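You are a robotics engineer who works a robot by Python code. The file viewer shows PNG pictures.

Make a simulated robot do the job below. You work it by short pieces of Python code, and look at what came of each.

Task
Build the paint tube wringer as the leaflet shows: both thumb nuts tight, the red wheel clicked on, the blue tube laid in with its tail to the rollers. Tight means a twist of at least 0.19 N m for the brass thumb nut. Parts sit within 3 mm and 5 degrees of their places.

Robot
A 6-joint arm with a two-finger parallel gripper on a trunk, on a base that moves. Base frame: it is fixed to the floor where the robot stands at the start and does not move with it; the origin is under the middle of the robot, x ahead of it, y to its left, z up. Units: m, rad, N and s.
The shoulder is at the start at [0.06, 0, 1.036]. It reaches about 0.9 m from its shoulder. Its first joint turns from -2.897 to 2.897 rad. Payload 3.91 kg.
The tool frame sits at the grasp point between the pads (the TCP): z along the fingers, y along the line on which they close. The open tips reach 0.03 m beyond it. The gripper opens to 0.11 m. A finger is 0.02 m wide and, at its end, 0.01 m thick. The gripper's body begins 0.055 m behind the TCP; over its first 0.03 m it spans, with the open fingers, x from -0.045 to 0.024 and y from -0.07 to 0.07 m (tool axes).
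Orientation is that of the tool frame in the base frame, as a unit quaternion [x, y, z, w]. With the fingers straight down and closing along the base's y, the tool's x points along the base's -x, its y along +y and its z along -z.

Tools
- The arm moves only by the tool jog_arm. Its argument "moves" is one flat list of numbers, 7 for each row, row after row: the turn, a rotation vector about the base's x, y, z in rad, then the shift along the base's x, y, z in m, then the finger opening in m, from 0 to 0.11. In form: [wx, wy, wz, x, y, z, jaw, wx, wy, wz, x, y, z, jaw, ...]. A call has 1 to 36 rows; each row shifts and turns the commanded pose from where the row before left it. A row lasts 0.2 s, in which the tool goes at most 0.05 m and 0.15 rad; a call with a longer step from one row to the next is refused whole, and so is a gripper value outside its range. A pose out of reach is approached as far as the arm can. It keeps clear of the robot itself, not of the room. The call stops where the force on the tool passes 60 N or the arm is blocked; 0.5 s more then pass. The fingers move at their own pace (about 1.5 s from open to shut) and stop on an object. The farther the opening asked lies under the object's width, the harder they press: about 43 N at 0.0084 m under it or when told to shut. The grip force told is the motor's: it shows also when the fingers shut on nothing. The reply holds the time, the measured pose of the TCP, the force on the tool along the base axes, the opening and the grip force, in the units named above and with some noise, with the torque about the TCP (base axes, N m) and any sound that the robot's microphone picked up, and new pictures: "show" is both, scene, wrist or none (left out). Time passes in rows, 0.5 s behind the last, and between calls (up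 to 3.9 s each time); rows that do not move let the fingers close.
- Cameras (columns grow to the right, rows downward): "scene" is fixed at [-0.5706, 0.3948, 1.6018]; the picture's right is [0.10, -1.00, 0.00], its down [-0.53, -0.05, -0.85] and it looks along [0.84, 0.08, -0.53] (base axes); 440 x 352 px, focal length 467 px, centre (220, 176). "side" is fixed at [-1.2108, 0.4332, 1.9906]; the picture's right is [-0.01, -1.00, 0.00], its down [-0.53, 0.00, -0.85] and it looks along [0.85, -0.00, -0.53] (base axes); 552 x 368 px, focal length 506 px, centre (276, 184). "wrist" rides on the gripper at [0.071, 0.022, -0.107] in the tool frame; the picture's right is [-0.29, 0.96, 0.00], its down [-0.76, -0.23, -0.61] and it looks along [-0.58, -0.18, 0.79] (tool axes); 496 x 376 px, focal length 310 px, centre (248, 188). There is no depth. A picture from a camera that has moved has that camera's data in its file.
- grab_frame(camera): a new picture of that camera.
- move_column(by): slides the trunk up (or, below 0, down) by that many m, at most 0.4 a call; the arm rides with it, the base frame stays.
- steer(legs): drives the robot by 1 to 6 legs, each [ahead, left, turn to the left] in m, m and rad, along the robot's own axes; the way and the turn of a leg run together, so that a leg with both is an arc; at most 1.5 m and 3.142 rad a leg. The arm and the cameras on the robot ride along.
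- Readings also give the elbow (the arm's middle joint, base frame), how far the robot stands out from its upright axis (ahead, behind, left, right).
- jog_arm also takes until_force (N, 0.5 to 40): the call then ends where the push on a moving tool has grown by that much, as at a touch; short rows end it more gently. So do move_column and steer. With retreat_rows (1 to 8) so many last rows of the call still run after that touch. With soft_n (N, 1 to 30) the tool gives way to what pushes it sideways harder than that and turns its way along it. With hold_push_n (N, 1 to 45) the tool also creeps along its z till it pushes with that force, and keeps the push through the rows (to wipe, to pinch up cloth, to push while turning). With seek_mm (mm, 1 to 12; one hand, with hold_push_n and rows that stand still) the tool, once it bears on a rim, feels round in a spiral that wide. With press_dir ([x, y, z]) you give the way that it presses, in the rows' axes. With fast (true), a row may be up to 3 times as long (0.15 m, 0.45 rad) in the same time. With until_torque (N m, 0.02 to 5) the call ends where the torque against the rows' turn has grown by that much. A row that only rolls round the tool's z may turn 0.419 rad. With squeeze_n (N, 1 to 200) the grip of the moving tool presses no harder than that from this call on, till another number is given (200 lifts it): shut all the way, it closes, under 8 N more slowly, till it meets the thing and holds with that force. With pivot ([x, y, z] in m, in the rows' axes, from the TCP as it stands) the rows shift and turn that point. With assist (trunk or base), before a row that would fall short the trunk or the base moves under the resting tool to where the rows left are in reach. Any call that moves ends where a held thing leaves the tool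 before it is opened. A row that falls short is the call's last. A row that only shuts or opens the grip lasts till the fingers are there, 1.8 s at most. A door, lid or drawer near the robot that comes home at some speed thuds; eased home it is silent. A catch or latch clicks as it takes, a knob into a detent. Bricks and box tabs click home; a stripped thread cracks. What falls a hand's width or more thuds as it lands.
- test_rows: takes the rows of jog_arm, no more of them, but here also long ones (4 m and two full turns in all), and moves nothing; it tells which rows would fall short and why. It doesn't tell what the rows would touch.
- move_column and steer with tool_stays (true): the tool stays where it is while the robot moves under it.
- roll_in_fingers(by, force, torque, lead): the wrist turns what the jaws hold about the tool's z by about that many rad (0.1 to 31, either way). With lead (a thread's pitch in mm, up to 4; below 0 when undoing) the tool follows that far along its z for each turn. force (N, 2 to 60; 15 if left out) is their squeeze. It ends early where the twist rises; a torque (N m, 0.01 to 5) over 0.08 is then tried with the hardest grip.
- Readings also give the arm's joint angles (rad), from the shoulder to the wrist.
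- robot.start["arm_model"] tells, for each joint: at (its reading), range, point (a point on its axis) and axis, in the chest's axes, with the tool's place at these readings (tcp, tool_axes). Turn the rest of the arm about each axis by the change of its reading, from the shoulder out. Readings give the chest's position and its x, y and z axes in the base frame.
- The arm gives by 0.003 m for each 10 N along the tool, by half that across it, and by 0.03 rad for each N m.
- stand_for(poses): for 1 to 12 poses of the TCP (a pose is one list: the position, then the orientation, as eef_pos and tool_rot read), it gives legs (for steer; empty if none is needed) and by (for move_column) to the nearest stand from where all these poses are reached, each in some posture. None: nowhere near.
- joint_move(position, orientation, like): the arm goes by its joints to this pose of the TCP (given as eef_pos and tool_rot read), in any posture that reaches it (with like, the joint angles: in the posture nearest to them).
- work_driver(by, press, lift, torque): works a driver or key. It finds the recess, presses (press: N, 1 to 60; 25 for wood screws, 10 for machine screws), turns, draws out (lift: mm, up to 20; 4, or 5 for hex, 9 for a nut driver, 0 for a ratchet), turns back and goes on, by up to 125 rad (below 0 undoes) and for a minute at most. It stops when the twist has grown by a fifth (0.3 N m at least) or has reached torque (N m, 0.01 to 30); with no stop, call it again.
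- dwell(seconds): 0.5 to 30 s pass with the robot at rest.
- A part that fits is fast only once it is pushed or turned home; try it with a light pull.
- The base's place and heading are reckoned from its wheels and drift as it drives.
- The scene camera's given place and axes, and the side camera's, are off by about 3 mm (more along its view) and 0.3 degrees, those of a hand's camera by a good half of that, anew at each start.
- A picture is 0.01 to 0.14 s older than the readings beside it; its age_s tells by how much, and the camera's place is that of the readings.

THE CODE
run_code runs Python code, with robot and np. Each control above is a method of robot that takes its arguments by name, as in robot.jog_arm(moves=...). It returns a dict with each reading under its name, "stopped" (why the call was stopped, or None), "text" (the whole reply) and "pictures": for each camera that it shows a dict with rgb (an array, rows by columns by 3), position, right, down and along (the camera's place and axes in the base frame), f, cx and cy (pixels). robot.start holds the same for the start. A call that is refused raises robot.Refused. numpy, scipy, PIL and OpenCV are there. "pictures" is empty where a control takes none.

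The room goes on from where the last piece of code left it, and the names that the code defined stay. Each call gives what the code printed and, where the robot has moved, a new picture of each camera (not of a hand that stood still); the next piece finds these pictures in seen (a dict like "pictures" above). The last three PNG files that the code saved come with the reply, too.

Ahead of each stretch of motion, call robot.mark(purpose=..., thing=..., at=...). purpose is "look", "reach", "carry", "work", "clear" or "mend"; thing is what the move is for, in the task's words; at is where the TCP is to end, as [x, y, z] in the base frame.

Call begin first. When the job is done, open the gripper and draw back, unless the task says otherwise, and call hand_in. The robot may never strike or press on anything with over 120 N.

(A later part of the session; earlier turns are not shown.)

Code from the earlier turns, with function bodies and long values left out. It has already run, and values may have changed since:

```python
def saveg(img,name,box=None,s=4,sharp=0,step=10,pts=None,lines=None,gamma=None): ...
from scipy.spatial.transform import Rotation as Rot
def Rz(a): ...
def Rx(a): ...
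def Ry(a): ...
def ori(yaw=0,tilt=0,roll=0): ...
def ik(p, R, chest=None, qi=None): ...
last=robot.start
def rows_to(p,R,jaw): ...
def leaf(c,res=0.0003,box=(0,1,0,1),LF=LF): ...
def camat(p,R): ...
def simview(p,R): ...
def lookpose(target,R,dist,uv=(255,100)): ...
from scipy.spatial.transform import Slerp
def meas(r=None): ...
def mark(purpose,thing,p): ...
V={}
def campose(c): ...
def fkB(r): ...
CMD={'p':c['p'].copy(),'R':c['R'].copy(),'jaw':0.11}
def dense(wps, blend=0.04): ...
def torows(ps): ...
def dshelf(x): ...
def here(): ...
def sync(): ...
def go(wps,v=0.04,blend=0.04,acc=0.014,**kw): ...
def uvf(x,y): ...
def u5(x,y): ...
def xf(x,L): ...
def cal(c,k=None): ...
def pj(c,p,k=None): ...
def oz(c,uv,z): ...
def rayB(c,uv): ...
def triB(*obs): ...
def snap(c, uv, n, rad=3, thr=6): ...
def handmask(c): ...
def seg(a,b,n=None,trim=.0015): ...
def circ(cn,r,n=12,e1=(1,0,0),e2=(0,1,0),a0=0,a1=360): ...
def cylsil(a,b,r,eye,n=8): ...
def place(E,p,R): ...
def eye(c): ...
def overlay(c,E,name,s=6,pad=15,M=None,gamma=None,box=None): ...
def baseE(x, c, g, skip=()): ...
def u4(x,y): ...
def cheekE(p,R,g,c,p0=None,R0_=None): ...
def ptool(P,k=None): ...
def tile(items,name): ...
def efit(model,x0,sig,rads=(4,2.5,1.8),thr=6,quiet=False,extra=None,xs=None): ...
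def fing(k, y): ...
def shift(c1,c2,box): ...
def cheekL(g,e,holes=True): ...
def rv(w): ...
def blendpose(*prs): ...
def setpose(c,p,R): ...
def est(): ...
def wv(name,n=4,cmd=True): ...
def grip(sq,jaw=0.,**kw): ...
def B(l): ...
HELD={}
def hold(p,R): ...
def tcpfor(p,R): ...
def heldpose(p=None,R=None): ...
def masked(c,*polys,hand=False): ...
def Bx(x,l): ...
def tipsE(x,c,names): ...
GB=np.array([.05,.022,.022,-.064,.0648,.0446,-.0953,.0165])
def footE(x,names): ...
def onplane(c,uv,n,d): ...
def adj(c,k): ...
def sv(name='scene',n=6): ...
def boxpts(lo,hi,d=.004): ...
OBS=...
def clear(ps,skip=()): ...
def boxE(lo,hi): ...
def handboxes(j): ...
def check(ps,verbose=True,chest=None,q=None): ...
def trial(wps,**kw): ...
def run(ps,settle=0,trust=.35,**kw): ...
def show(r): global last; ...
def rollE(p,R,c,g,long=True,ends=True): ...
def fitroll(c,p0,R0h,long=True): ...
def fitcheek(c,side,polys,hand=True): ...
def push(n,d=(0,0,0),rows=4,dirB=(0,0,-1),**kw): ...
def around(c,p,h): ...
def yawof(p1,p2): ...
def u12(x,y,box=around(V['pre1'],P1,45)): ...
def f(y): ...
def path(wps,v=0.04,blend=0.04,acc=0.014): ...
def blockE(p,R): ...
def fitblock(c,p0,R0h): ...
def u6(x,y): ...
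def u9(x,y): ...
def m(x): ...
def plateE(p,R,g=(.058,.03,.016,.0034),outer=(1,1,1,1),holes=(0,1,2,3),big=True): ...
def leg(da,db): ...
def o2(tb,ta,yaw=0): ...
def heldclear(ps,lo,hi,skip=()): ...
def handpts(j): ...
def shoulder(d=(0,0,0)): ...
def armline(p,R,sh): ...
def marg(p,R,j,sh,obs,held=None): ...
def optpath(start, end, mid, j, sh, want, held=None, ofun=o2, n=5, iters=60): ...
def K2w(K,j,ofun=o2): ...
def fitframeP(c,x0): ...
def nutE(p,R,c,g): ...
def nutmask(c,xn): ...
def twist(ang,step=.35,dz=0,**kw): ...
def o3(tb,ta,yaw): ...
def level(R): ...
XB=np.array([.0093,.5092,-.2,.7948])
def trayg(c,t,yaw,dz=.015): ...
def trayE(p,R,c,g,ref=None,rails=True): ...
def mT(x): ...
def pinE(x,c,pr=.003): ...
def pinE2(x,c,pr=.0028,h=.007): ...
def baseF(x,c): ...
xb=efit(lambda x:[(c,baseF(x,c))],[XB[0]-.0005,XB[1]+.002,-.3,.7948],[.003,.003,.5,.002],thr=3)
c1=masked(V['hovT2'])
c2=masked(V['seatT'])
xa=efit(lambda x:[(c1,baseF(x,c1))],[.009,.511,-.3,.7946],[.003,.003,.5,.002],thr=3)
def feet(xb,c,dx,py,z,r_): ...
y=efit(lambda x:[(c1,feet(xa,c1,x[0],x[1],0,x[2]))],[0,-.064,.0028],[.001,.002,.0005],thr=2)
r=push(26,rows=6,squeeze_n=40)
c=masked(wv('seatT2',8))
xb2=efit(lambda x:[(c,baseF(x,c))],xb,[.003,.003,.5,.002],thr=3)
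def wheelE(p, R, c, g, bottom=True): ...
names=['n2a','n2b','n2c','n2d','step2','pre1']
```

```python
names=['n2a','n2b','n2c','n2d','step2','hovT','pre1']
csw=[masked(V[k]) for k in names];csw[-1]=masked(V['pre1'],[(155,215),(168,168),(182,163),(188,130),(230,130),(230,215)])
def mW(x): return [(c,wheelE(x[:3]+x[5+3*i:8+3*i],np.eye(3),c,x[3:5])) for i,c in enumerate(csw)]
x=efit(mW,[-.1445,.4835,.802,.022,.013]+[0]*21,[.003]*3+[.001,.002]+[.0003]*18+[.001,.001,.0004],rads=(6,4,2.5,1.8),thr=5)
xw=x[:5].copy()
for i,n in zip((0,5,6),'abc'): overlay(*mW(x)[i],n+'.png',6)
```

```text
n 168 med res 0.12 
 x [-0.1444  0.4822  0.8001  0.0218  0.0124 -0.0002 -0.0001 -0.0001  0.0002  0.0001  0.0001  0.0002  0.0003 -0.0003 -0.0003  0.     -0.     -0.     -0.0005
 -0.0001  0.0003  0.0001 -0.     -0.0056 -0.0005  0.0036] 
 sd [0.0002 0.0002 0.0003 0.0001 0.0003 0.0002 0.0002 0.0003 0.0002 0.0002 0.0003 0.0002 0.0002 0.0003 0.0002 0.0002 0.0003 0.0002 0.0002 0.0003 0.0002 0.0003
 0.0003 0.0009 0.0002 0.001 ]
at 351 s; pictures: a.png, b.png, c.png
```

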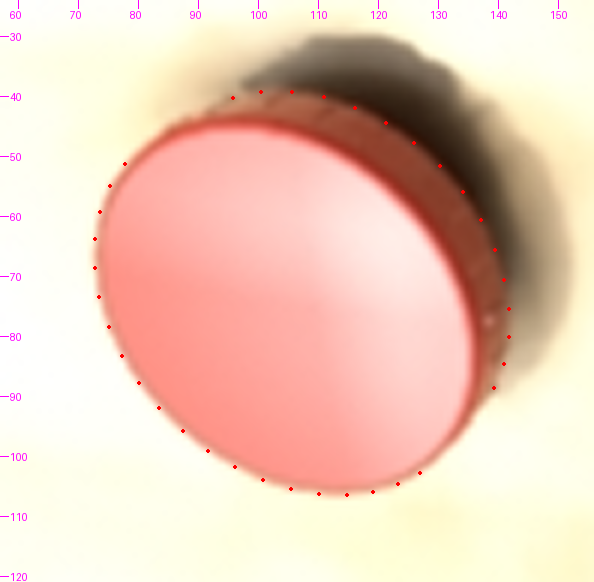

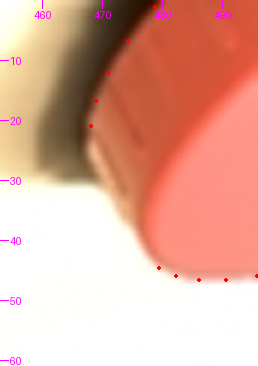

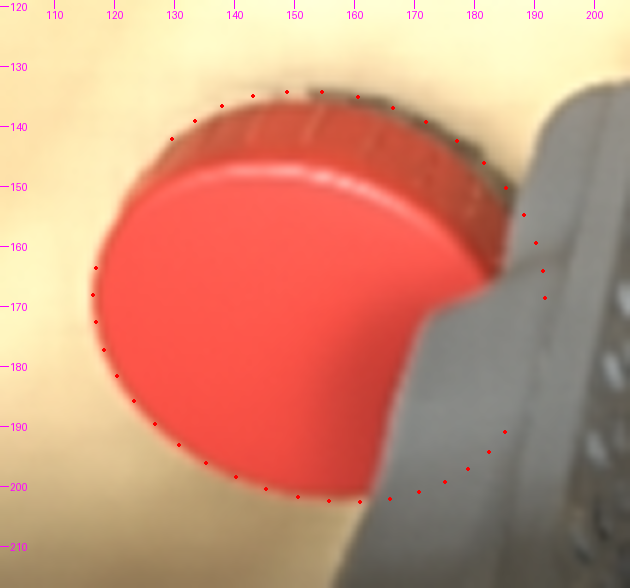

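```python
GW=[.0219,.012]
OBS['tray']=boxpts((-.034,-.025,.0),(.034,.025,.042),.006)+B((0,-.064,0)) if 1 else None
print(OBS['tray'].shape)
th_=np.radians(np.arange(0,360,10));OBS['wheel']=np.vstack([np.c_[xw[0]+r_*np.cos(th_),xw[1]+r_*np.sin(th_),np.full(36,z_)] for r_ in(.011,.022) for z_ in(.7885,.7945,.8005)])
wc=np.array([xw[0],xw[1],.7945]);hw_=np.array([-.0015,0,.0225])
qc=np.array(last['joint angles'])
for yaw in(60,75,90,105,120):
    R=ori(yaw,-42);p=wc-R@hw_;q,e,_=ik(p,R,qi=np.array([-.6,0,0,1.6,0,1.6,-1.]));print(yaw,p,q.round(2),round(e,4),np.degrees(Rot.from_matrix(R@CMD['R'].T).magnitude()));check([(p,R,.06)],q=q)
R=ori(90,48)
for dx in(.083,.10,.16):
    p=B((dx,0,.026))-R@hw_;q,e,_=ik(p,R,qi=np.array([.3,0,0,1.6,0,1.6,-2.]));print(p,q.round(2),round(e,4));check([(p,R,.06)],q=q)
print([ (j['range']) for j in robot.start['arm_model']['joints']] if 'joints' in robot.start['arm_model'] else robot.start['arm_model'])
```

```text
(444, 3)
60 [-0.1565  0.4892  0.8122] [-0.75  0.57 -0.    1.46 -0.41  1.73 -0.57] 0.0 94.78815862073196
rows 1 shelf 0.083 wall 0.215 bench 0.0027 ikerr 0.0000 elbow 1.46 q5 1.73..1.73 q6 -0.57..-0.57 dq 0.00
   clear {'wheel': ('f+', 8.0)}
75 [-0.1579  0.4858  0.8122] [-0.81  0.51  0.    1.56 -0.52  1.62 -0.71] 0.0 103.39743941720165
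rows 1 shelf 0.100 wall 0.237 bench 0.0027 ikerr 0.0000 elbow 1.56 q5 1.62..1.62 q6 -0.71..-0.71 dq 0.00
   clear {'wheel': ('f-', 8.1)}
90 [-0.1584  0.4822  0.8122] [-0.87  0.43  0.    1.67 -0.61  1.49 -0.84] 0.0 112.98636368306333
rows 1 shelf 0.122 wall 0.266 bench 0.0027 ikerr 0.0000 elbow 1.67 q5 1.49..1.49 q6 -0.84..-0.84 dq 0.00
   clear {'wheel': ('f-', 8.0)}
105 [-0.1579  0.4786  0.8122] [-0.91  0.35 -0.    1.79 -0.71  1.35 -0.97] 0.0 123.3033884812111
rows 1 shelf 0.150 wall 0.276 bench 0.0027 ikerr 0.0000 elbow 1.79 q5 1.35..1.35 q6 -0.97..-0.97 dq 0.00
   clear {'wheel': ('f+', 8.1)}
120 [-0.1565  0.4753  0.8122] [-0.93  0.26 -0.    1.91 -0.8   1.19 -1.1 ] 0.0 134.15321200585643
rows 1 shelf 0.168 wall 0.286 bench 0.0027 ikerr 0.0000 elbow 1.91 q5 1.19..1.19 q6 -1.10..-1.10 dq 0.00
   clear {'wheel': ('f-', 8.0)}
[0.11   0.5089 0.8347] [ 0.43  0.69  0.    1.24  0.59  1.82 -2.37] 0.0
rows 1 shelf 0.101 wall 0.239 bench 0.0267 ikerr 0.0000 elbow 1.24 q5 1.82..1.82 q6 -2.37..-2.37 dq 0.00
   clear {'cheeks': ('f-', 15.5), 'base': ('f-', 24.0), 'steel': ('f+', 24.7)}
[0.127  0.5089 0.8347] [ 0.45  0.72  0.    1.19  0.58  1.85 -2.37] 0.0
rows 1 shelf 0.101 wall 0.239 bench 0.0267 ikerr 0.0000 elbow 1.19 q5 1.85..1.85 q6 -2.37..-2.37 dq 0.00
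   clear {'steel': ('f+', 25.7)}
[0.187  0.5086 0.8347] [ 0.53  0.84  0.    0.98  0.55  1.96 -2.39] 0.0
rows 1 shelf 0.101 wall 0.205 bench 0.0267 ikerr 0.0000 elbow 0.98 q5 1.96..1.96 q6 -2.39..-2.39 dq 0.00
   clear {}
{'at': [0.2049, 0.318, 0.0, 1.47428, 0.0, 1.34931, -0.2049], 'range': [[-2.86234, 2.86234], [-1.46608, 2.05949], [0.0, 0.0], [0.03491, 2.6529], [-2.86234, 2.86234], [-2.00713, 2.00713], [-3.00197, 3.00197]], 'point': [[0.0596, -0.0003, -0.1654], [0.0595, -0.0003, 0.0002], [0.0929, -0.0073, 0.1039], [0.1428, -0.0178, 0.3554], [0.2391, -0.0377, 0.3025], [0.4574, -0.0831, 0.2524], [0.4574, -0.0831, 0.1824]], 'axis': [[0.0005, 0.0003, -1.0], [0.2035, 0.9791, 0.0004], [0.0, 0.0, 0.0], [0.2035, 0.9791, 0.0004], [0.9553, -0.1984, -0.2192], [0.2034, 0.9791, 0.0003], [0.0005, 0.0002, -1.0]], 'slides': [False, False, False, False, False, False, False], 'tcp': [0.4575, -0.083, 0.0474], 'tool_axes': [[-1.0, 0.0, -0.0005], [0.0, 1.0, 0.0002], [0.0005, 0.0002, -1.0]]}
at 351 s; pictures: none, as the robot has not moved
```

```python
Rw=ori(75,-45);pw=wc-Rw@hw_+[0,0,.0003]
p0=CMD['p'].copy();R0_=CMD['R'].copy()
CMDs=dict(CMD)
CMD['jaw']=.082
wps=[(p0+[0,-.025,.05],None,.082),((-.09,.425,.905),Slerp([0,1],Rot.from_matrix([R0_,Rw]))(.45).as_matrix(),.07),(pw+[0,0,.065],Rw,.062),(pw+[0,0,.035],Rw,.062)]
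ps=trial(wps,v=.042,blend=.04);clear(ps[3:])
print(robot.test_rows(moves=sum(torows(ps),[]))['text'])
CMD.update(CMDs)
```

```text
rows 21 shelf 0.050 wall 0.237 bench 0.0380 ikerr 0.0000 elbow 1.47 q5 0.72..1.78 q6 -0.77..-0.39 dq 0.14
   clear {'cheeks': ('f+', 18.7), 'rods': ('f-', 22.4), 'plate': ('f-', 18.7), 'wheel': ('f+', 20.2), 'nut2': ('f-', 8.4), 'tray': ('f-', 6.5)}
   clear {'cheeks': ('f-', 22.5), 'rods': ('f-', 22.4), 'plate': ('f-', 18.7), 'wheel': ('f+', 20.2), 'nut2': ('f-', 8.4)}
would fall short: row 3 (row 3: the arm would meet the robot's body; short by 0.019 m and 0.087 rad; another posture of the arm reaches the last pose; with assist the robot looks for a place from which the rows are in reach)
at 351 s; pictures: scene, wrist, side
```

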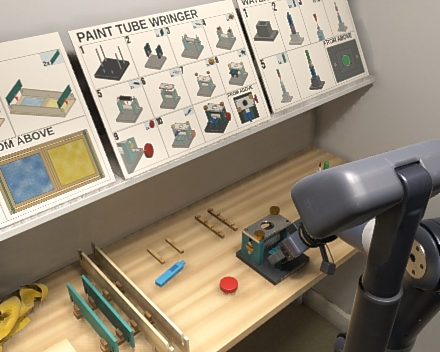

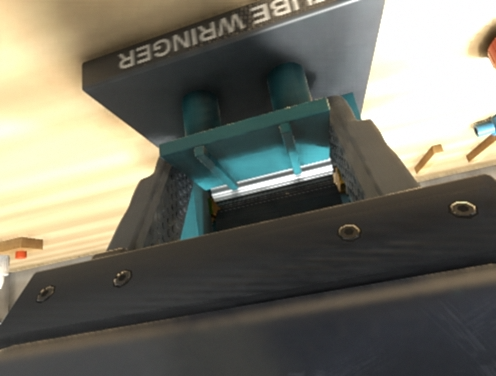

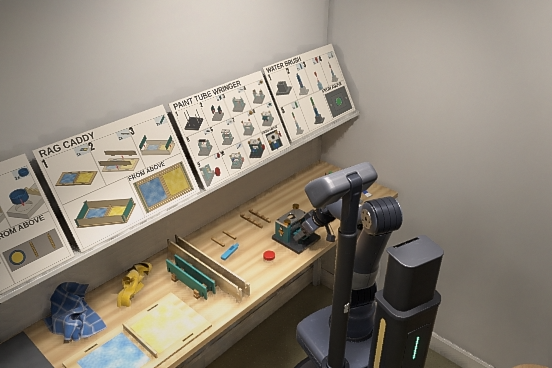

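```python
CMD['jaw']=.082
R1=ori(0,24)
wps=[(p0+[0,-.014,.042],R1,.082),((-.06,.415,.91),Slerp([0,1],Rot.from_matrix([R1,Rw]))(.3).as_matrix(),.07),((-.135,.44,.90),Slerp([0,1],Rot.from_matrix([R1,Rw]))(.68).as_matrix(),.062),(pw+[0,0,.055],Rw,.062),(pw+[0,0,.035],Rw,.062)]
ps=trial(wps,v=.042,blend=.04);clear(ps[3:])
print(robot.test_rows(moves=sum(torows(ps),[]))['text'])
CMD.update(CMDs)
```

```text
rows 20 shelf 0.054 wall 0.237 bench 0.0380 ikerr 0.0000 elbow 1.48 q5 0.74..1.77 q6 -0.76..-0.38 dq 0.15
   clear {'cheeks': ('f+', 16.6), 'rods': ('f-', 28.0), 'base': ('f+', 27.1), 'plate': ('f-', 24.1), 'wheel': ('f+', 20.2), 'nut2': ('f-', 14.5), 'tray': ('f-', 6.4)}
   clear {'cheeks': ('f-', 26.4), 'rods': ('f-', 28.0), 'plate': ('f-', 24.1), 'wheel': ('f+', 20.2), 'nut2': ('f-', 14.5), 'tray': ('f-', 28.9)}
every row is in reach
at 351 s; pictures: scene, wrist, side
```

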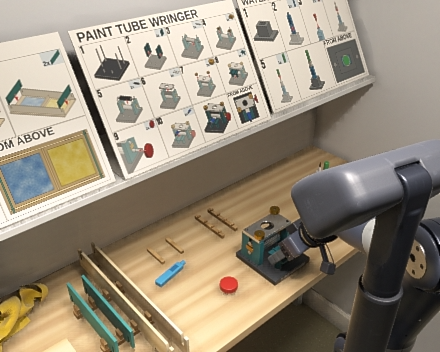

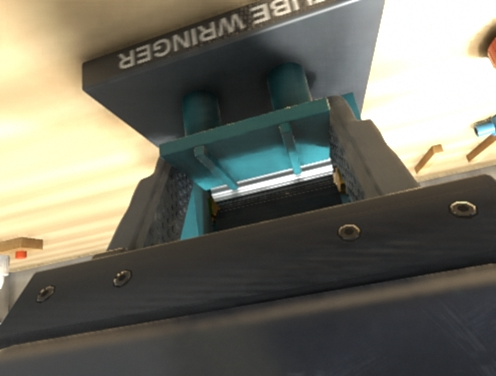

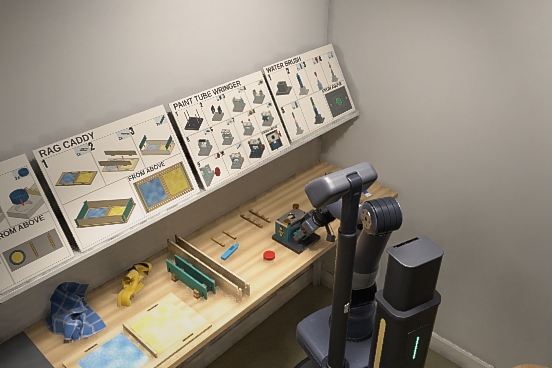

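```python
mark('clear','teal tray',p0+[0,-.014,.042])
r=run([(CMD['p']+[0,0,.004],CMD['R'],.082)]*2)
CMD['p'],CMD['R']=est();print(CMD['p'],r['opening'])
assert r['opening']>.076
ps=trial(wps,v=.042,blend=.04)
t_=robot.test_rows(moves=sum(torows(ps),[]))['text'];print(t_);assert 'every row' in t_
mark('reach','red wheel',pw)
r=run(ps,settle=4,trust=.6)
c=wv('preW',8)
```

```text
t 352.0 p [0.0089 0.4376 0.8375] F [0.2 1.3 0. ] T [ 0.01 -0.05 -0.02] open 0.0823 grip 0.0 stop None {}
   est [0.0084 0.4376 0.8372] err mm [-0.1 -1.3 -9.8] rot deg [-0.24  0.04 -0.05]
[0.0084 0.4376 0.8372] 0.0823
rows 20 shelf 0.054 wall 0.237 bench 0.0367 ikerr 0.0000 elbow 1.48 q5 0.73..1.77 q6 -0.76..-0.37 dq 0.16
   clear {'cheeks': ('f+', 17.7), 'rods': ('f-', 28.1), 'base': ('f+', 22.7), 'plate': ('f-', 24.1), 'wheel': ('f+', 20.2), 'nut2': ('f-', 14.5), 'tray': ('f-', 6.4)}
every row is in reach
t 357.2 p [-0.1587  0.4895  0.8463] F [ 0.3 -0.  -0.5] T [ 0.01 -0.02 -0.01] open 0.0616 grip 0.1 stop None {'mean force': [0.2, -0.07, -0.04]}
   est [-0.1585  0.4887  0.8463] err mm [ 0.2  2.7 -0.5] rot deg [-0.23  0.37 -0.03]
at 357 s; pictures: scene, wrist, side
```

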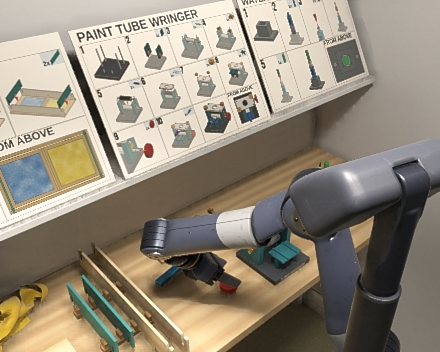

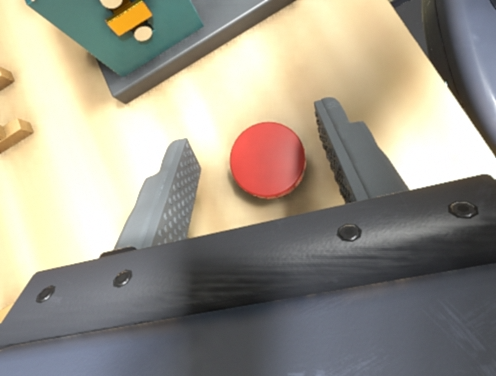

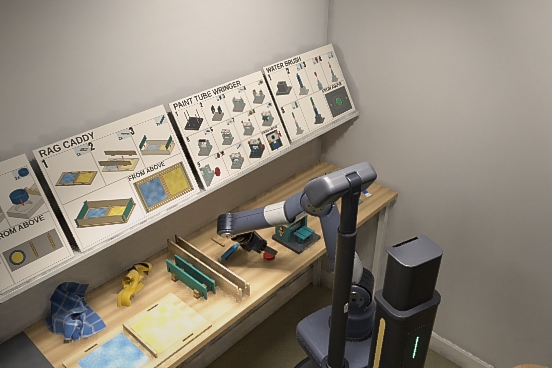

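```python
c=masked(V['preW'])
def wheelT(p,R,c,g):
    r_,th=g[:2];e=(eye(c)-p)@R;a=np.degrees(np.arctan2(e[1],e[0]));d=np.hypot(*e[:2]);h=np.degrees(np.arccos(min(r_/d,1)))
    E=[circ((0,0,0),r_,30,a0=a+h+5,a1=a+355-h),circ((0,0,-th),r_,10,a0=a-h*.8,a1=a+h*.8+.01)]
    return place(np.vstack(E),p,R)
x=efit(lambda x:[(c,wheelT(x[:3],np.eye(3),c,GW))],[xw[0],xw[1],.8005],[.003]*3,rads=(7,4,2.5,1.8))
overlay(c,wheelT(x[:3],np.eye(3),c,GW),'a.png',8)
print(CMD['p'],x-xw[:3])
saveg(c['rgb'],'b.png',(20,0,220,110),6)
```

```text
n 40 med res 0.09 
 x [-0.1447  0.4823  0.7995] 
 sd [0.0001 0.     0.0003]
[-0.1586  0.4877  0.8465] [-0.0003  0.0001 -0.0006]
at 357 s; pictures: a.png, b.png
```

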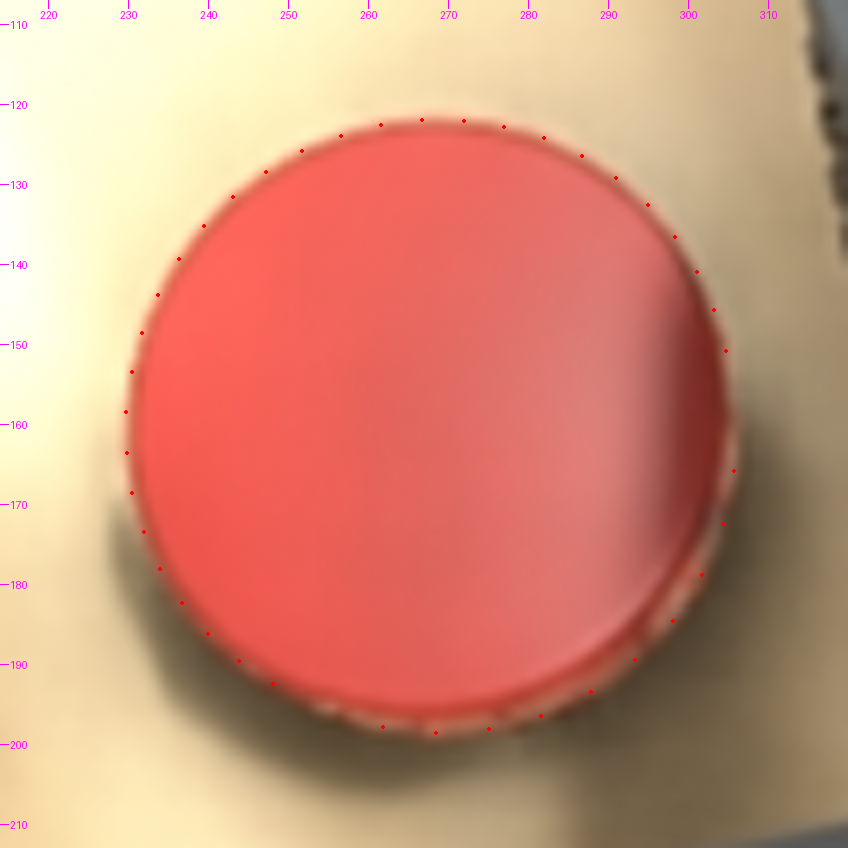

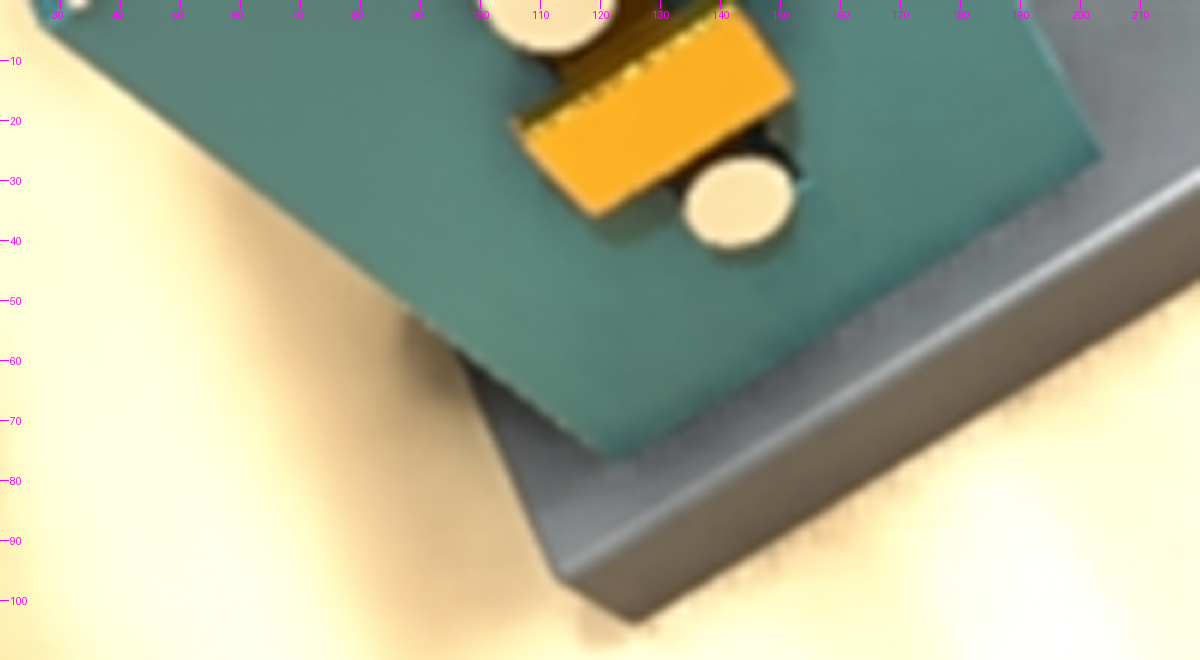

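```python
wc=np.array([x[0],x[1],.7945]);pw=wc-Rw@hw_+[0,0,.0003]
mark('reach','red wheel',pw)
r=go([(pw,Rw,.056)],v=.012,settle=3)
print(r['force'])
r=grip(45)
c=wv('gripW',8)
```

```text
rows 5 shelf 0.083 wall 0.235 bench 0.0030 ikerr 0.0000 elbow 1.52 q5 1.65..1.71 q6 -0.73..-0.69 dq 0.02
   clear {'wheel': ('f-', 6.1)}
t 358.9 p [-0.1586  0.4861  0.8127] F [-0.7 -0.1  0.6] T [-0.01  0.02 -0.05] open 0.0555 grip 0.1 stop None {'mean force': [0.21, 0.07, -0.02]}
   est [-0.1589  0.4862  0.8122] err mm [0.2 0.  0.4] rot deg [ 0.01 -0.2  -0.2 ]
[-0.6, 0.4, 0.6]
t 360.0 p [-0.1585  0.4859  0.8132] F [-0.4  1.1  2.3] T [-0.02 -0.06  0.02] open 0.0428 grip 43.0 stop None {'mean force': [-0.02, -0.27, 1.03]}
   est [-0.1587  0.4859  0.8125] err mm [ 0.3 -0.3  0.6] rot deg [ 0.24 -0.04  0.09]
at 360 s; pictures: scene, wrist, side
```

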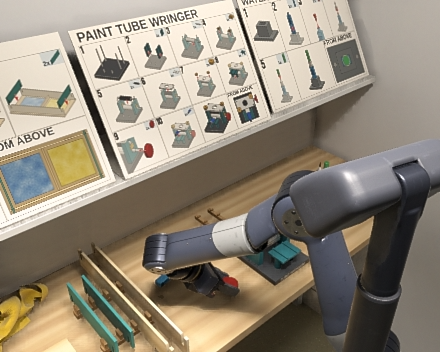

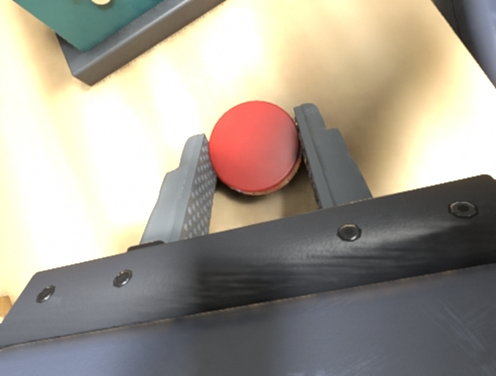

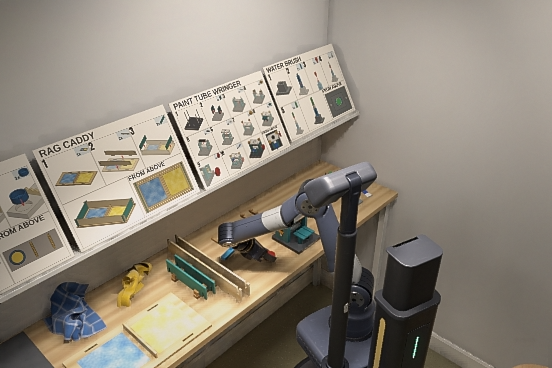

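```python
c=masked(V['gripW'],[(190,130),(209,135),(218,180),(205,200)],[(293,105),(300,105),(312,170),(298,165)])
x=efit(lambda x:[(c,wheelT(x[:3],Rx(x[3])@Ry(x[4]),c,GW))],[wc[0],wc[1],.8,0,0],[.002]*3+[.3,.3],rads=(4,2.5,1.8))
overlay(c,wheelT(x[:3],np.eye(3),c,GW),'a.png',8)
hold(x[:3],Rz(-15));print(HELD)
OBS.pop('wheel',None)
# wheel frame: z out of outer face -> +a at the shaft
def wpose(xf_,dy=0,dz=0,lean=10): return tcpfor(B((xf_,dy,.026+dz)),Rz(XB[2])@Rx(lean)@Ry(90))
p1,R1,_=wpose(.083+.020+.035,0,-.006);print(p1,R1)
cc=dict(V['gripW']);
for g,dy,dz in((.035,0,-.006),(.05,0,-.008),(.04,-.025,0),(.03,0,.035),(.02,0,.04),(.03,-.03,.01)):
    p1,R1,_=wpose(.103+g,dy,dz);setpose(cc,p1,R1);print(g,dy,dz,pj(cc,B((.083,0,.026))),pj(cc,B((.06,0,.055))),pj(cc,B((.057,-.032,0))),pj(cc,B((.057,.032,0))))
```

```text
n 28 med res 0.08 
 x [-0.1451  0.4823  0.7996 -0.096  -0.0541] 
 sd [0.0001 0.0001 0.0002 0.302  0.3017]
{'p': array([0.0015, 0.0001, 0.019 ]), 'R': array([[ 0.7059, -0.0016,  0.7083],
       [-0.0017, -1.    , -0.0006],
       [ 0.7083, -0.0008, -0.7059]])}
[0.1596 0.5063 0.8291] [[ 0.7087 -0.004  -0.7055]
 [ 0.1185 -0.9851  0.1246]
 [-0.6955 -0.1719 -0.6977]]
0.035 0 -0.006 [269.9945 176.111 ] [276.4188 222.0079] [318.3447 142.1047] [230.8599 149.7757]
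0.05 0 -0.008 [273.1689 182.2176] [278.9319 224.7524] [318.2464 149.7299] [235.8662 156.5532]
0.04 -0.025 0 [233.6453 170.8815] [242.8047 215.0624] [283.2262 138.9487] [201.4487 146.4518]
0.03 0 0.035 [266.0296 111.3129] [272.8012 162.8878] [314.7755  83.7915] [227.4916  94.7152]
0.02 0 0.04 [263.1864  97.6147] [270.5172 152.7207] [314.3511  70.3258] [223.5131  82.4793]
0.03 -0.03 0.01 [221.7693 153.6612] [232.2696 200.8484] [274.2031 122.3448] [190.3022 131.0023]
at 360 s; pictures: a.png
```

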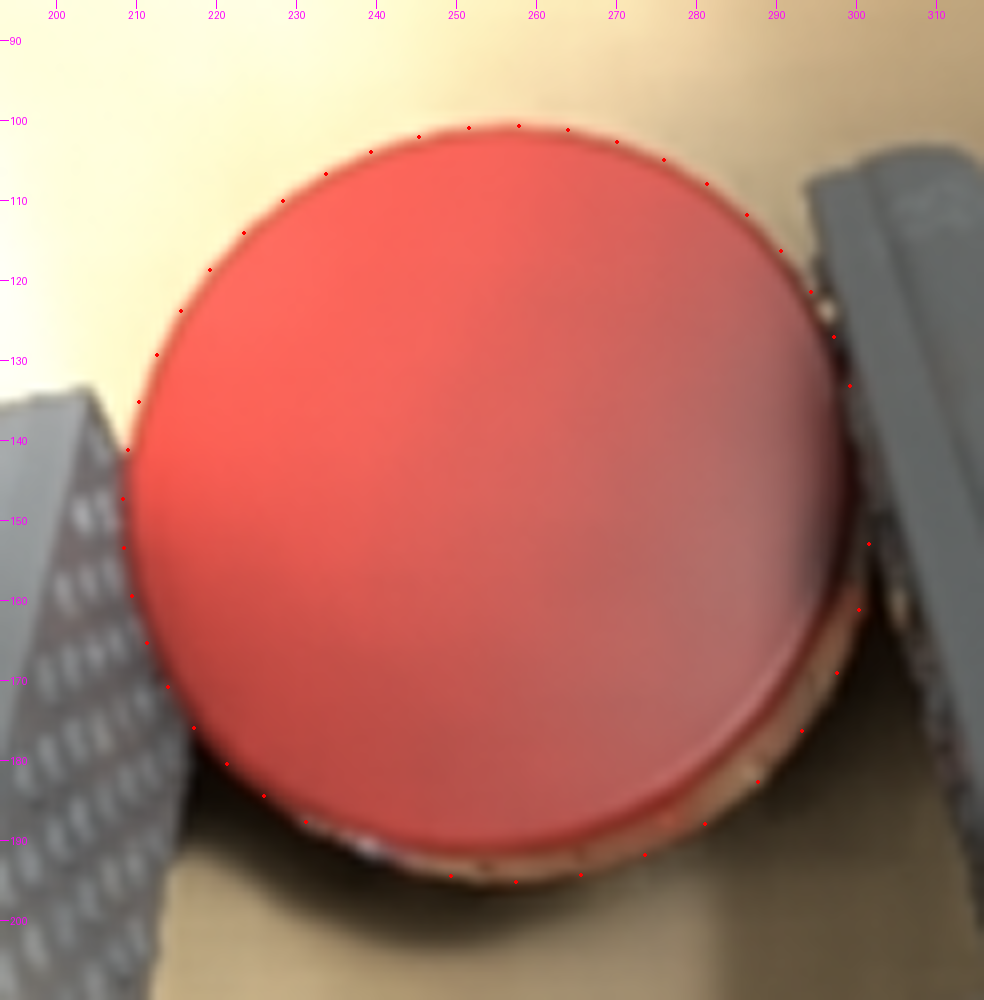

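```python
p1,R1,_=wpose(.103+.018,0,.05)
p0=CMD['p'].copy();sl=Slerp([0,1],Rot.from_matrix([CMD['R'],R1]))
wps=[(p0+[0,0,.05],sl(.05).as_matrix(),None),((-.105,.485,.945),sl(.3).as_matrix(),None),((.0,.49,.962),sl(.58).as_matrix(),None),((.115,.50,.945),sl(.87).as_matrix(),None),(p1,R1,None)]
ps=trial(wps,v=.042,blend=.05);heldclear(ps,(-.022,-.022,-.02),(.022,.022,0))
t_=robot.test_rows(moves=sum(torows(ps),[]))['text'];print(t_)
```

```text
rows 18 shelf 0.041 wall 0.237 bench 0.0163 ikerr 0.0000 elbow 1.17 q5 1.57..1.85 q6 -2.45..-0.72 dq 0.18
   clear {'nut1': ('f-', 30.0)}
   held clear {'cheeks': 34.2, 'rods': 16.3, 'steel': 29.4, 'plate': 26.7, 'nut1': 11.4, 'nut2': 12.0, 'bench': 11.7}
every row is in reach
at 360 s; pictures: scene, wrist, side
```

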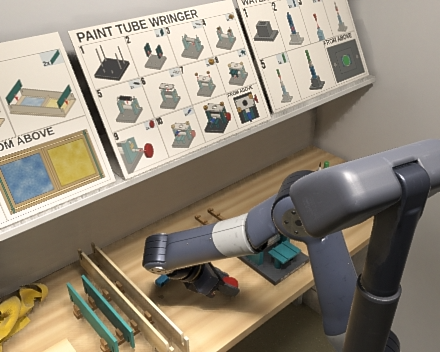

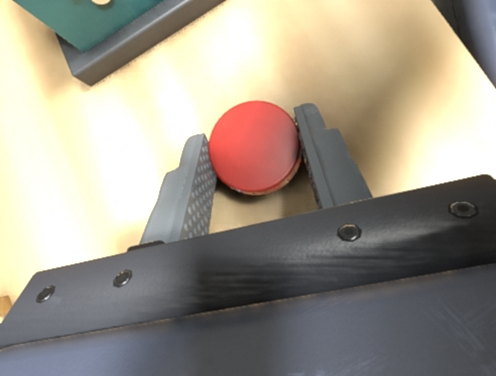

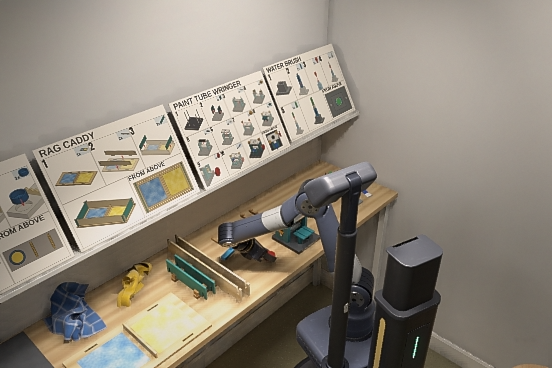

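```python
wps=[(p0+[0,0,.055],sl(.05).as_matrix(),None),((-.115,.48,.955),sl(.3).as_matrix(),None),((.0,.478,.975),sl(.58).as_matrix(),None),((.125,.492,.955),sl(.87).as_matrix(),None),(p1,R1,None)]
ps=trial(wps,v=.042,blend=.05);heldclear(ps,(-.022,-.022,-.02),(.022,.022,0))
t_=robot.test_rows(moves=sum(torows(ps),[]))['text'];print(t_);assert 'every row' in t_
mark('carry','red wheel',wpose(.0895)[0])
r=run(ps,settle=4,trust=.5)
c=wv('hovW',8)
```

```text
rows 18 shelf 0.043 wall 0.237 bench 0.0165 ikerr 0.0000 elbow 1.16 q5 1.60..1.86 q6 -2.45..-0.72 dq 0.19
   clear {}
   held clear {'rods': 28.4, 'steel': 29.4, 'plate': 39.0, 'nut1': 25.2, 'nut2': 23.8, 'bench': 12.0}
every row is in reach
t 365.3 p [0.142  0.5066 0.8853] F [0.  0.3 0.2] T [-0.01 -0.02 -0.03] open 0.0428 grip 42.2 stop None {'mean force': [-0.04, 0.14, -0.36]}
   est [0.1423 0.5064 0.8854] err mm [-0.4  0.1  0.4] rot deg [ 0.12  0.06 -0.27]
at 365 s; pictures: scene, wrist, side
```

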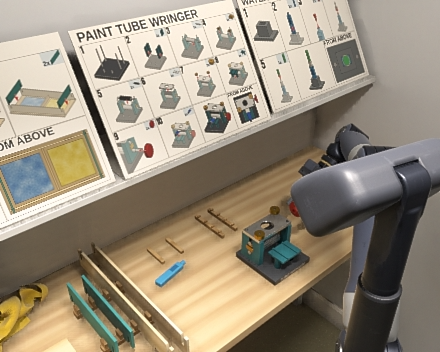

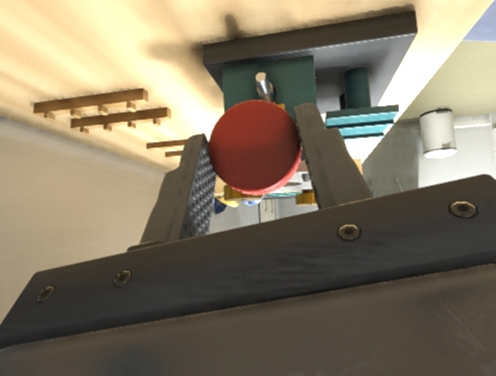

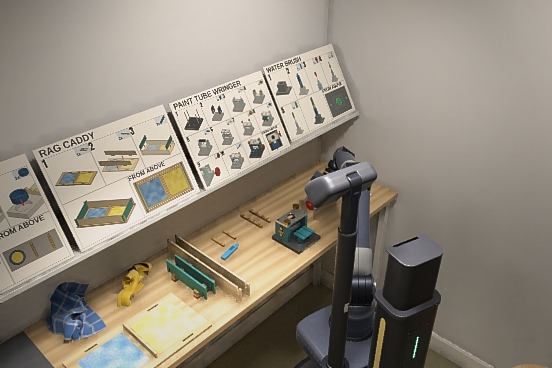

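```python
c=V['hovW']
saveg(c['rgb'],'b.png',(235,55,295,110),16,gamma=.7,step=5)
wm=[(254+50*np.cos(t),147+50*np.sin(t)) for t in np.linspace(0,6.28,30)]
fm=([(135,250),(160,178),(188,132),(210,132),(220,190),(210,240)],[(291,103),(318,100),(345,130),(375,200),(318,212)])
c=masked(V['hovW'],wm,*fm)
def sideE(x,c,top=.04):
    R=Rz(x[2]);p=np.array([x[0],x[1],x[3]]);ra,rb,pa,py,hw,bk,fr,ph=GB
    E=[seg((hw,fr,-.0142),(hw,bk,-.0142),24),seg((hw,fr,0),(hw,fr,-.0142),4),seg((hw,bk,0),(hw,bk,-.0142),4),seg((hw,fr,0),(-.02,fr,0),12),seg((hw,bk,0),(.02,bk,0),8),
       seg((.057,-.032,0),(.057,.032,0),14),seg((.057,-.032,0),(.057,-.032,top),10),seg((.057,.032,0),(.057,.032,top),10)]
    return place(np.vstack(E),p,R)
xs_=efit(lambda x:[(c,sideE(x,c))],XB,[.002,.002,.3,.002],thr=4)
hp,hR=heldpose()
cw=masked(V['hovW'],[(190,130),(209,135),(218,180),(205,200)],[(293,105),(300,105),(312,170),(298,165)])
xh=efit(lambda x:[(cw,wheelT(x[:3],hR@Rx(x[3])@Ry(x[4]),cw,GW))],[*hp,0,0],[.002]*3+[.3,.3]);print('wheel vs held',(xh[:3]-hp)*1000)
def tipE(xb,t): return place(circ((t[0],t[1],t[2]),t[3],20,e1=(0,1,0),e2=(0,0,1)),np.array([xb[0],xb[1],xb[3]]),Rz(xb[2]))
tp=efit(lambda t:[(c,tipE(xs_,t))],[.083,0,.026,.003],[.00005,.001,.001,.0005],rads=(2.5,1.8,1.5))
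overlay(c,np.vstack([sideE(xs_,c),tipE(xs_,tp),wheelT(hp,hR,c,GW)]),'a.png',6,gamma=.7)
```

```text
n 78 med res 0.18 
 x [ 0.0069  0.5097 -0.2506  0.7928] 
 sd [0.0001 0.0001 0.0901 0.0001]
n 27 med res 0.44 
 x [ 0.1301  0.5086  0.8706 -0.0648  0.0397] 
 sd [0.0003 0.0001 0.0001 0.3033 0.301 ]
wheel vs held [ 0.0144 -0.2319 -0.4321]
n 20 med res 0.17 
 x [0.083  0.0008 0.0248 0.0031] 
 sd [0.0001 0.0001 0.0001 0.0001]
at 365 s; pictures: b.png, a.png
```

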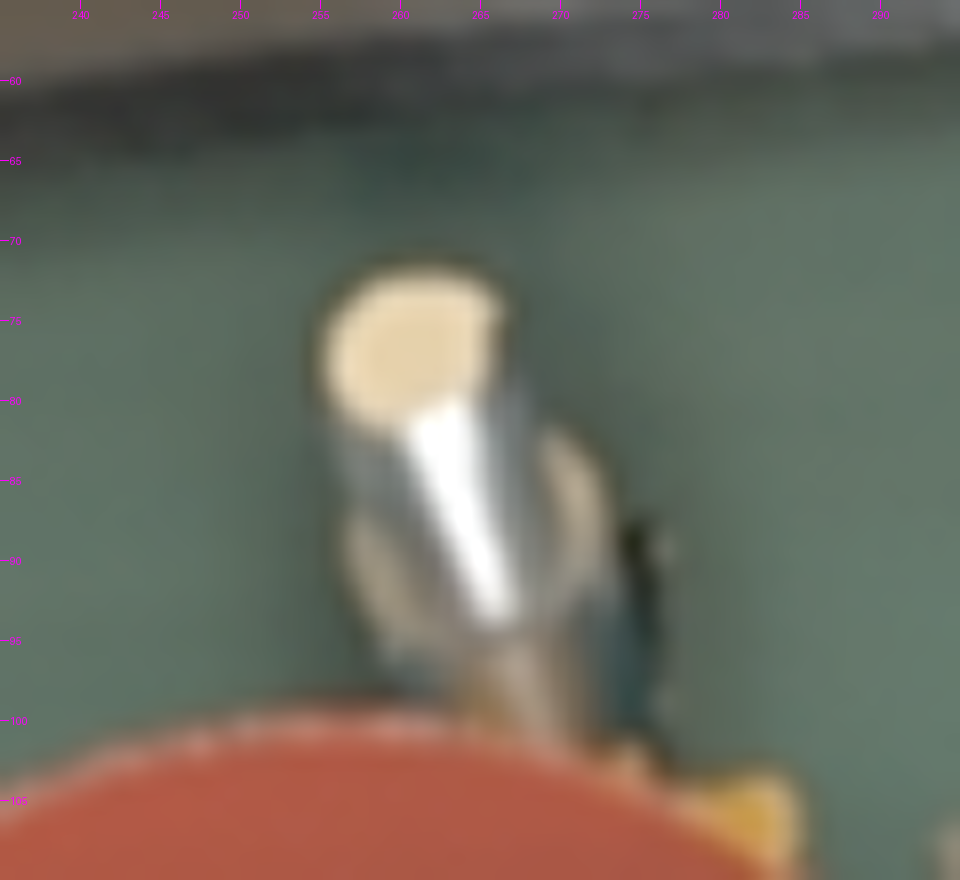

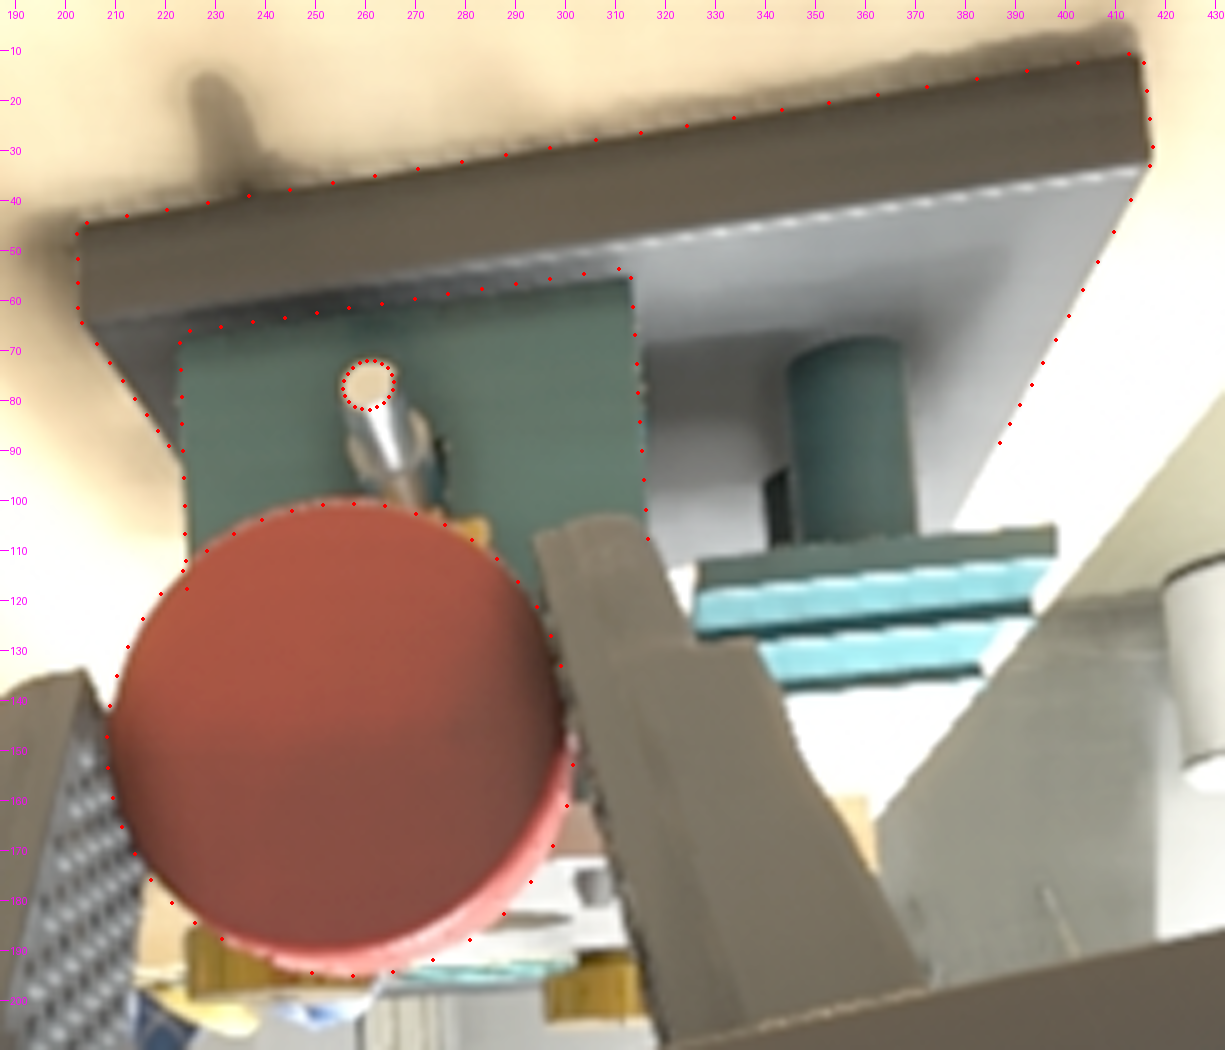

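```python
def sideE(x,c,th=.016,top=.04):
    R=Rz(x[2]);p=np.array([x[0],x[1],x[3]]);ra,rb,pa,py,hw,bk,fr,ph=GB
    E=[seg((hw,fr,-th),(hw,bk,-th),24),seg((hw,fr,0),(hw,fr,-th),4),seg((hw,bk,0),(hw,bk,-th),4),seg((hw,fr,0),(-.02,fr,0),12),seg((hw,bk,0),(.02,bk,0),8),
       seg((.057,-.032,0),(.057,.032,0),14),seg((.057,-.032,0),(.057,-.032,top),10),seg((.057,.032,0),(.057,.032,top),10)]
    return place(np.vstack(E),p,R)
xs_=efit(lambda x:[(c,sideE(x,c,x[4]))],[*XB,.016],[.002,.002,.3,.002,.002],thr=4)
tp=efit(lambda t:[(c,tipE(xs_,t))],[.083,0,.025,.003],[.00005,.001,.001,.0005],rads=(3,2.5,1.8,1.5))
tp2=efit(lambda t:[(c,tipE(xs_,t))],[.085,0,.026,.003],[.003,.001,.00005,.0005],rads=(3,2.5,1.8,1.5))
overlay(c,np.vstack([sideE(xs_,c,xs_[4]),tipE(xs_,tp),tipE(xs_,[.068,tp[1],tp[2],.005]),wheelT(hp,hR,c,GW)]),'a.png',6,gamma=.7)
its=[]
for k in('seatS','hov2','in2','rel2','hovS5','gripS','seatK','relP'):
    print(k,pj(V[k],B((.075,0,.026))),eye(V[k]))
tile([(V[k],around(V[k],B((.072,0,.026)),32),7,.8) for k in('seatS','hov2','rel2')],'b.png')
```

```text
n 79 med res 0.21 
 x [ 0.006   0.5097 -0.3286  0.7931  0.0153] 
 sd [0.0002 0.0001 0.0904 0.0001 0.0001]
n 20 med res 0.17 
 x [0.083  0.001  0.0241 0.0031] 
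 sd [0.0001 0.0001 0.0001 0.0001]
n 20 med res 0.17 
 x [0.0869 0.0004 0.026  0.0031] 
 sd [0.0002 0.0001 0.     0.0001]
seatS [288.6755 247.632 ] [-0.0616  0.4923  0.9497]
hov2 [194.5426  56.9368] [0.0394 0.3809 0.9669]
in2 [201.5145 123.5192] [0.0381 0.3781 0.9217]
rel2 [202.7702 123.52  ] [0.0387 0.3778 0.9217]
hovS5 [261.7245 198.6951] [-0.0618  0.4923  1.0046]
gripS [ 69.1256 405.4215] [-0.0756  0.6287  0.9328]
seatK [274.9031 218.4833] [-0.0629  0.496   0.9807]
relP [276.0238 162.2101] [-0.0909  0.5273  0.9871]
at 365 s; pictures: a.png, b.png
```

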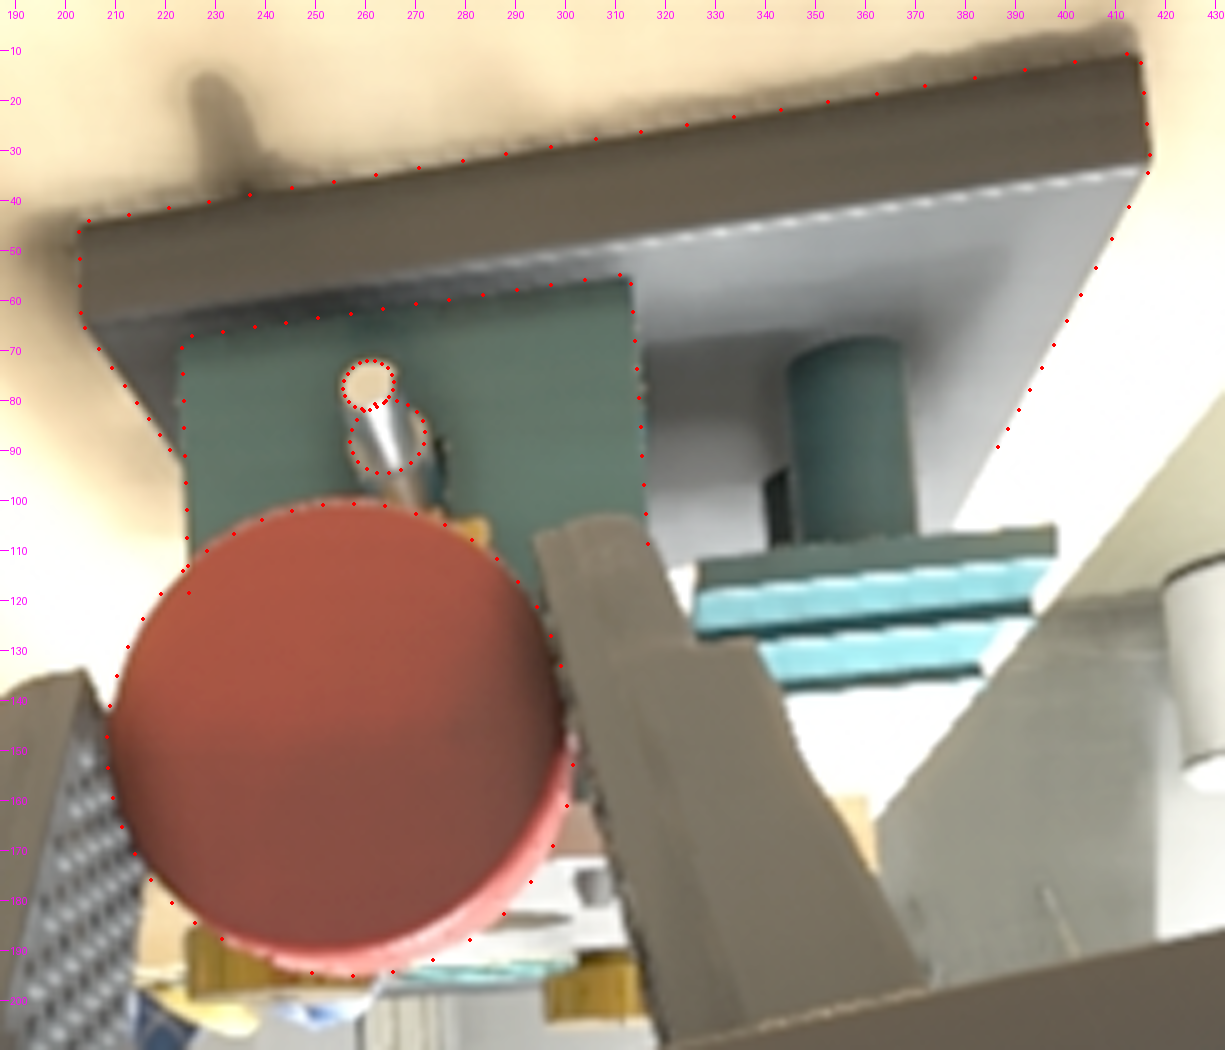

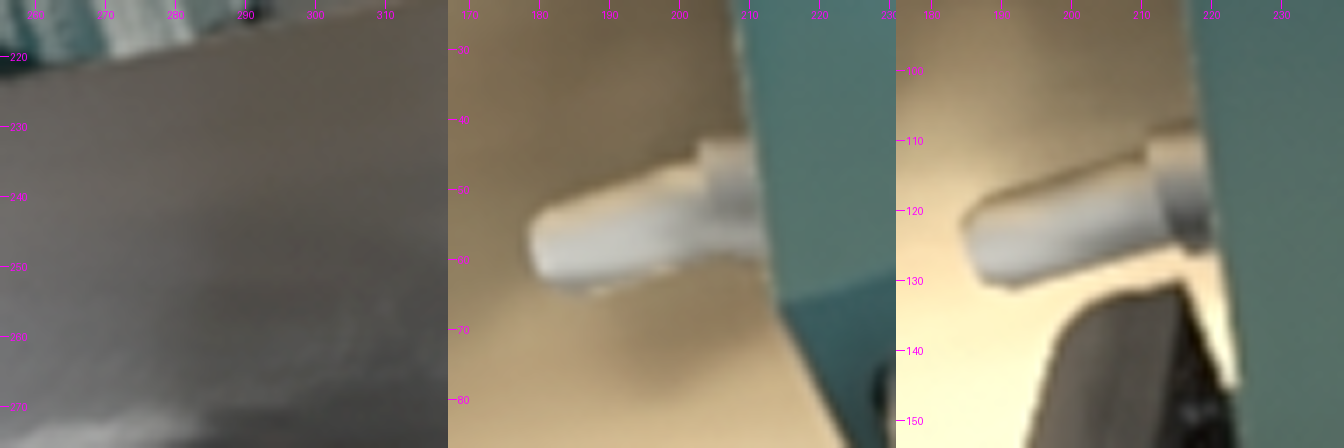

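```python
tile([(V[k],(150,0,420,200),3,.8) for k in('hov2','rel2')],'a.png')
```

```text
at 365 s; pictures: a.png
```

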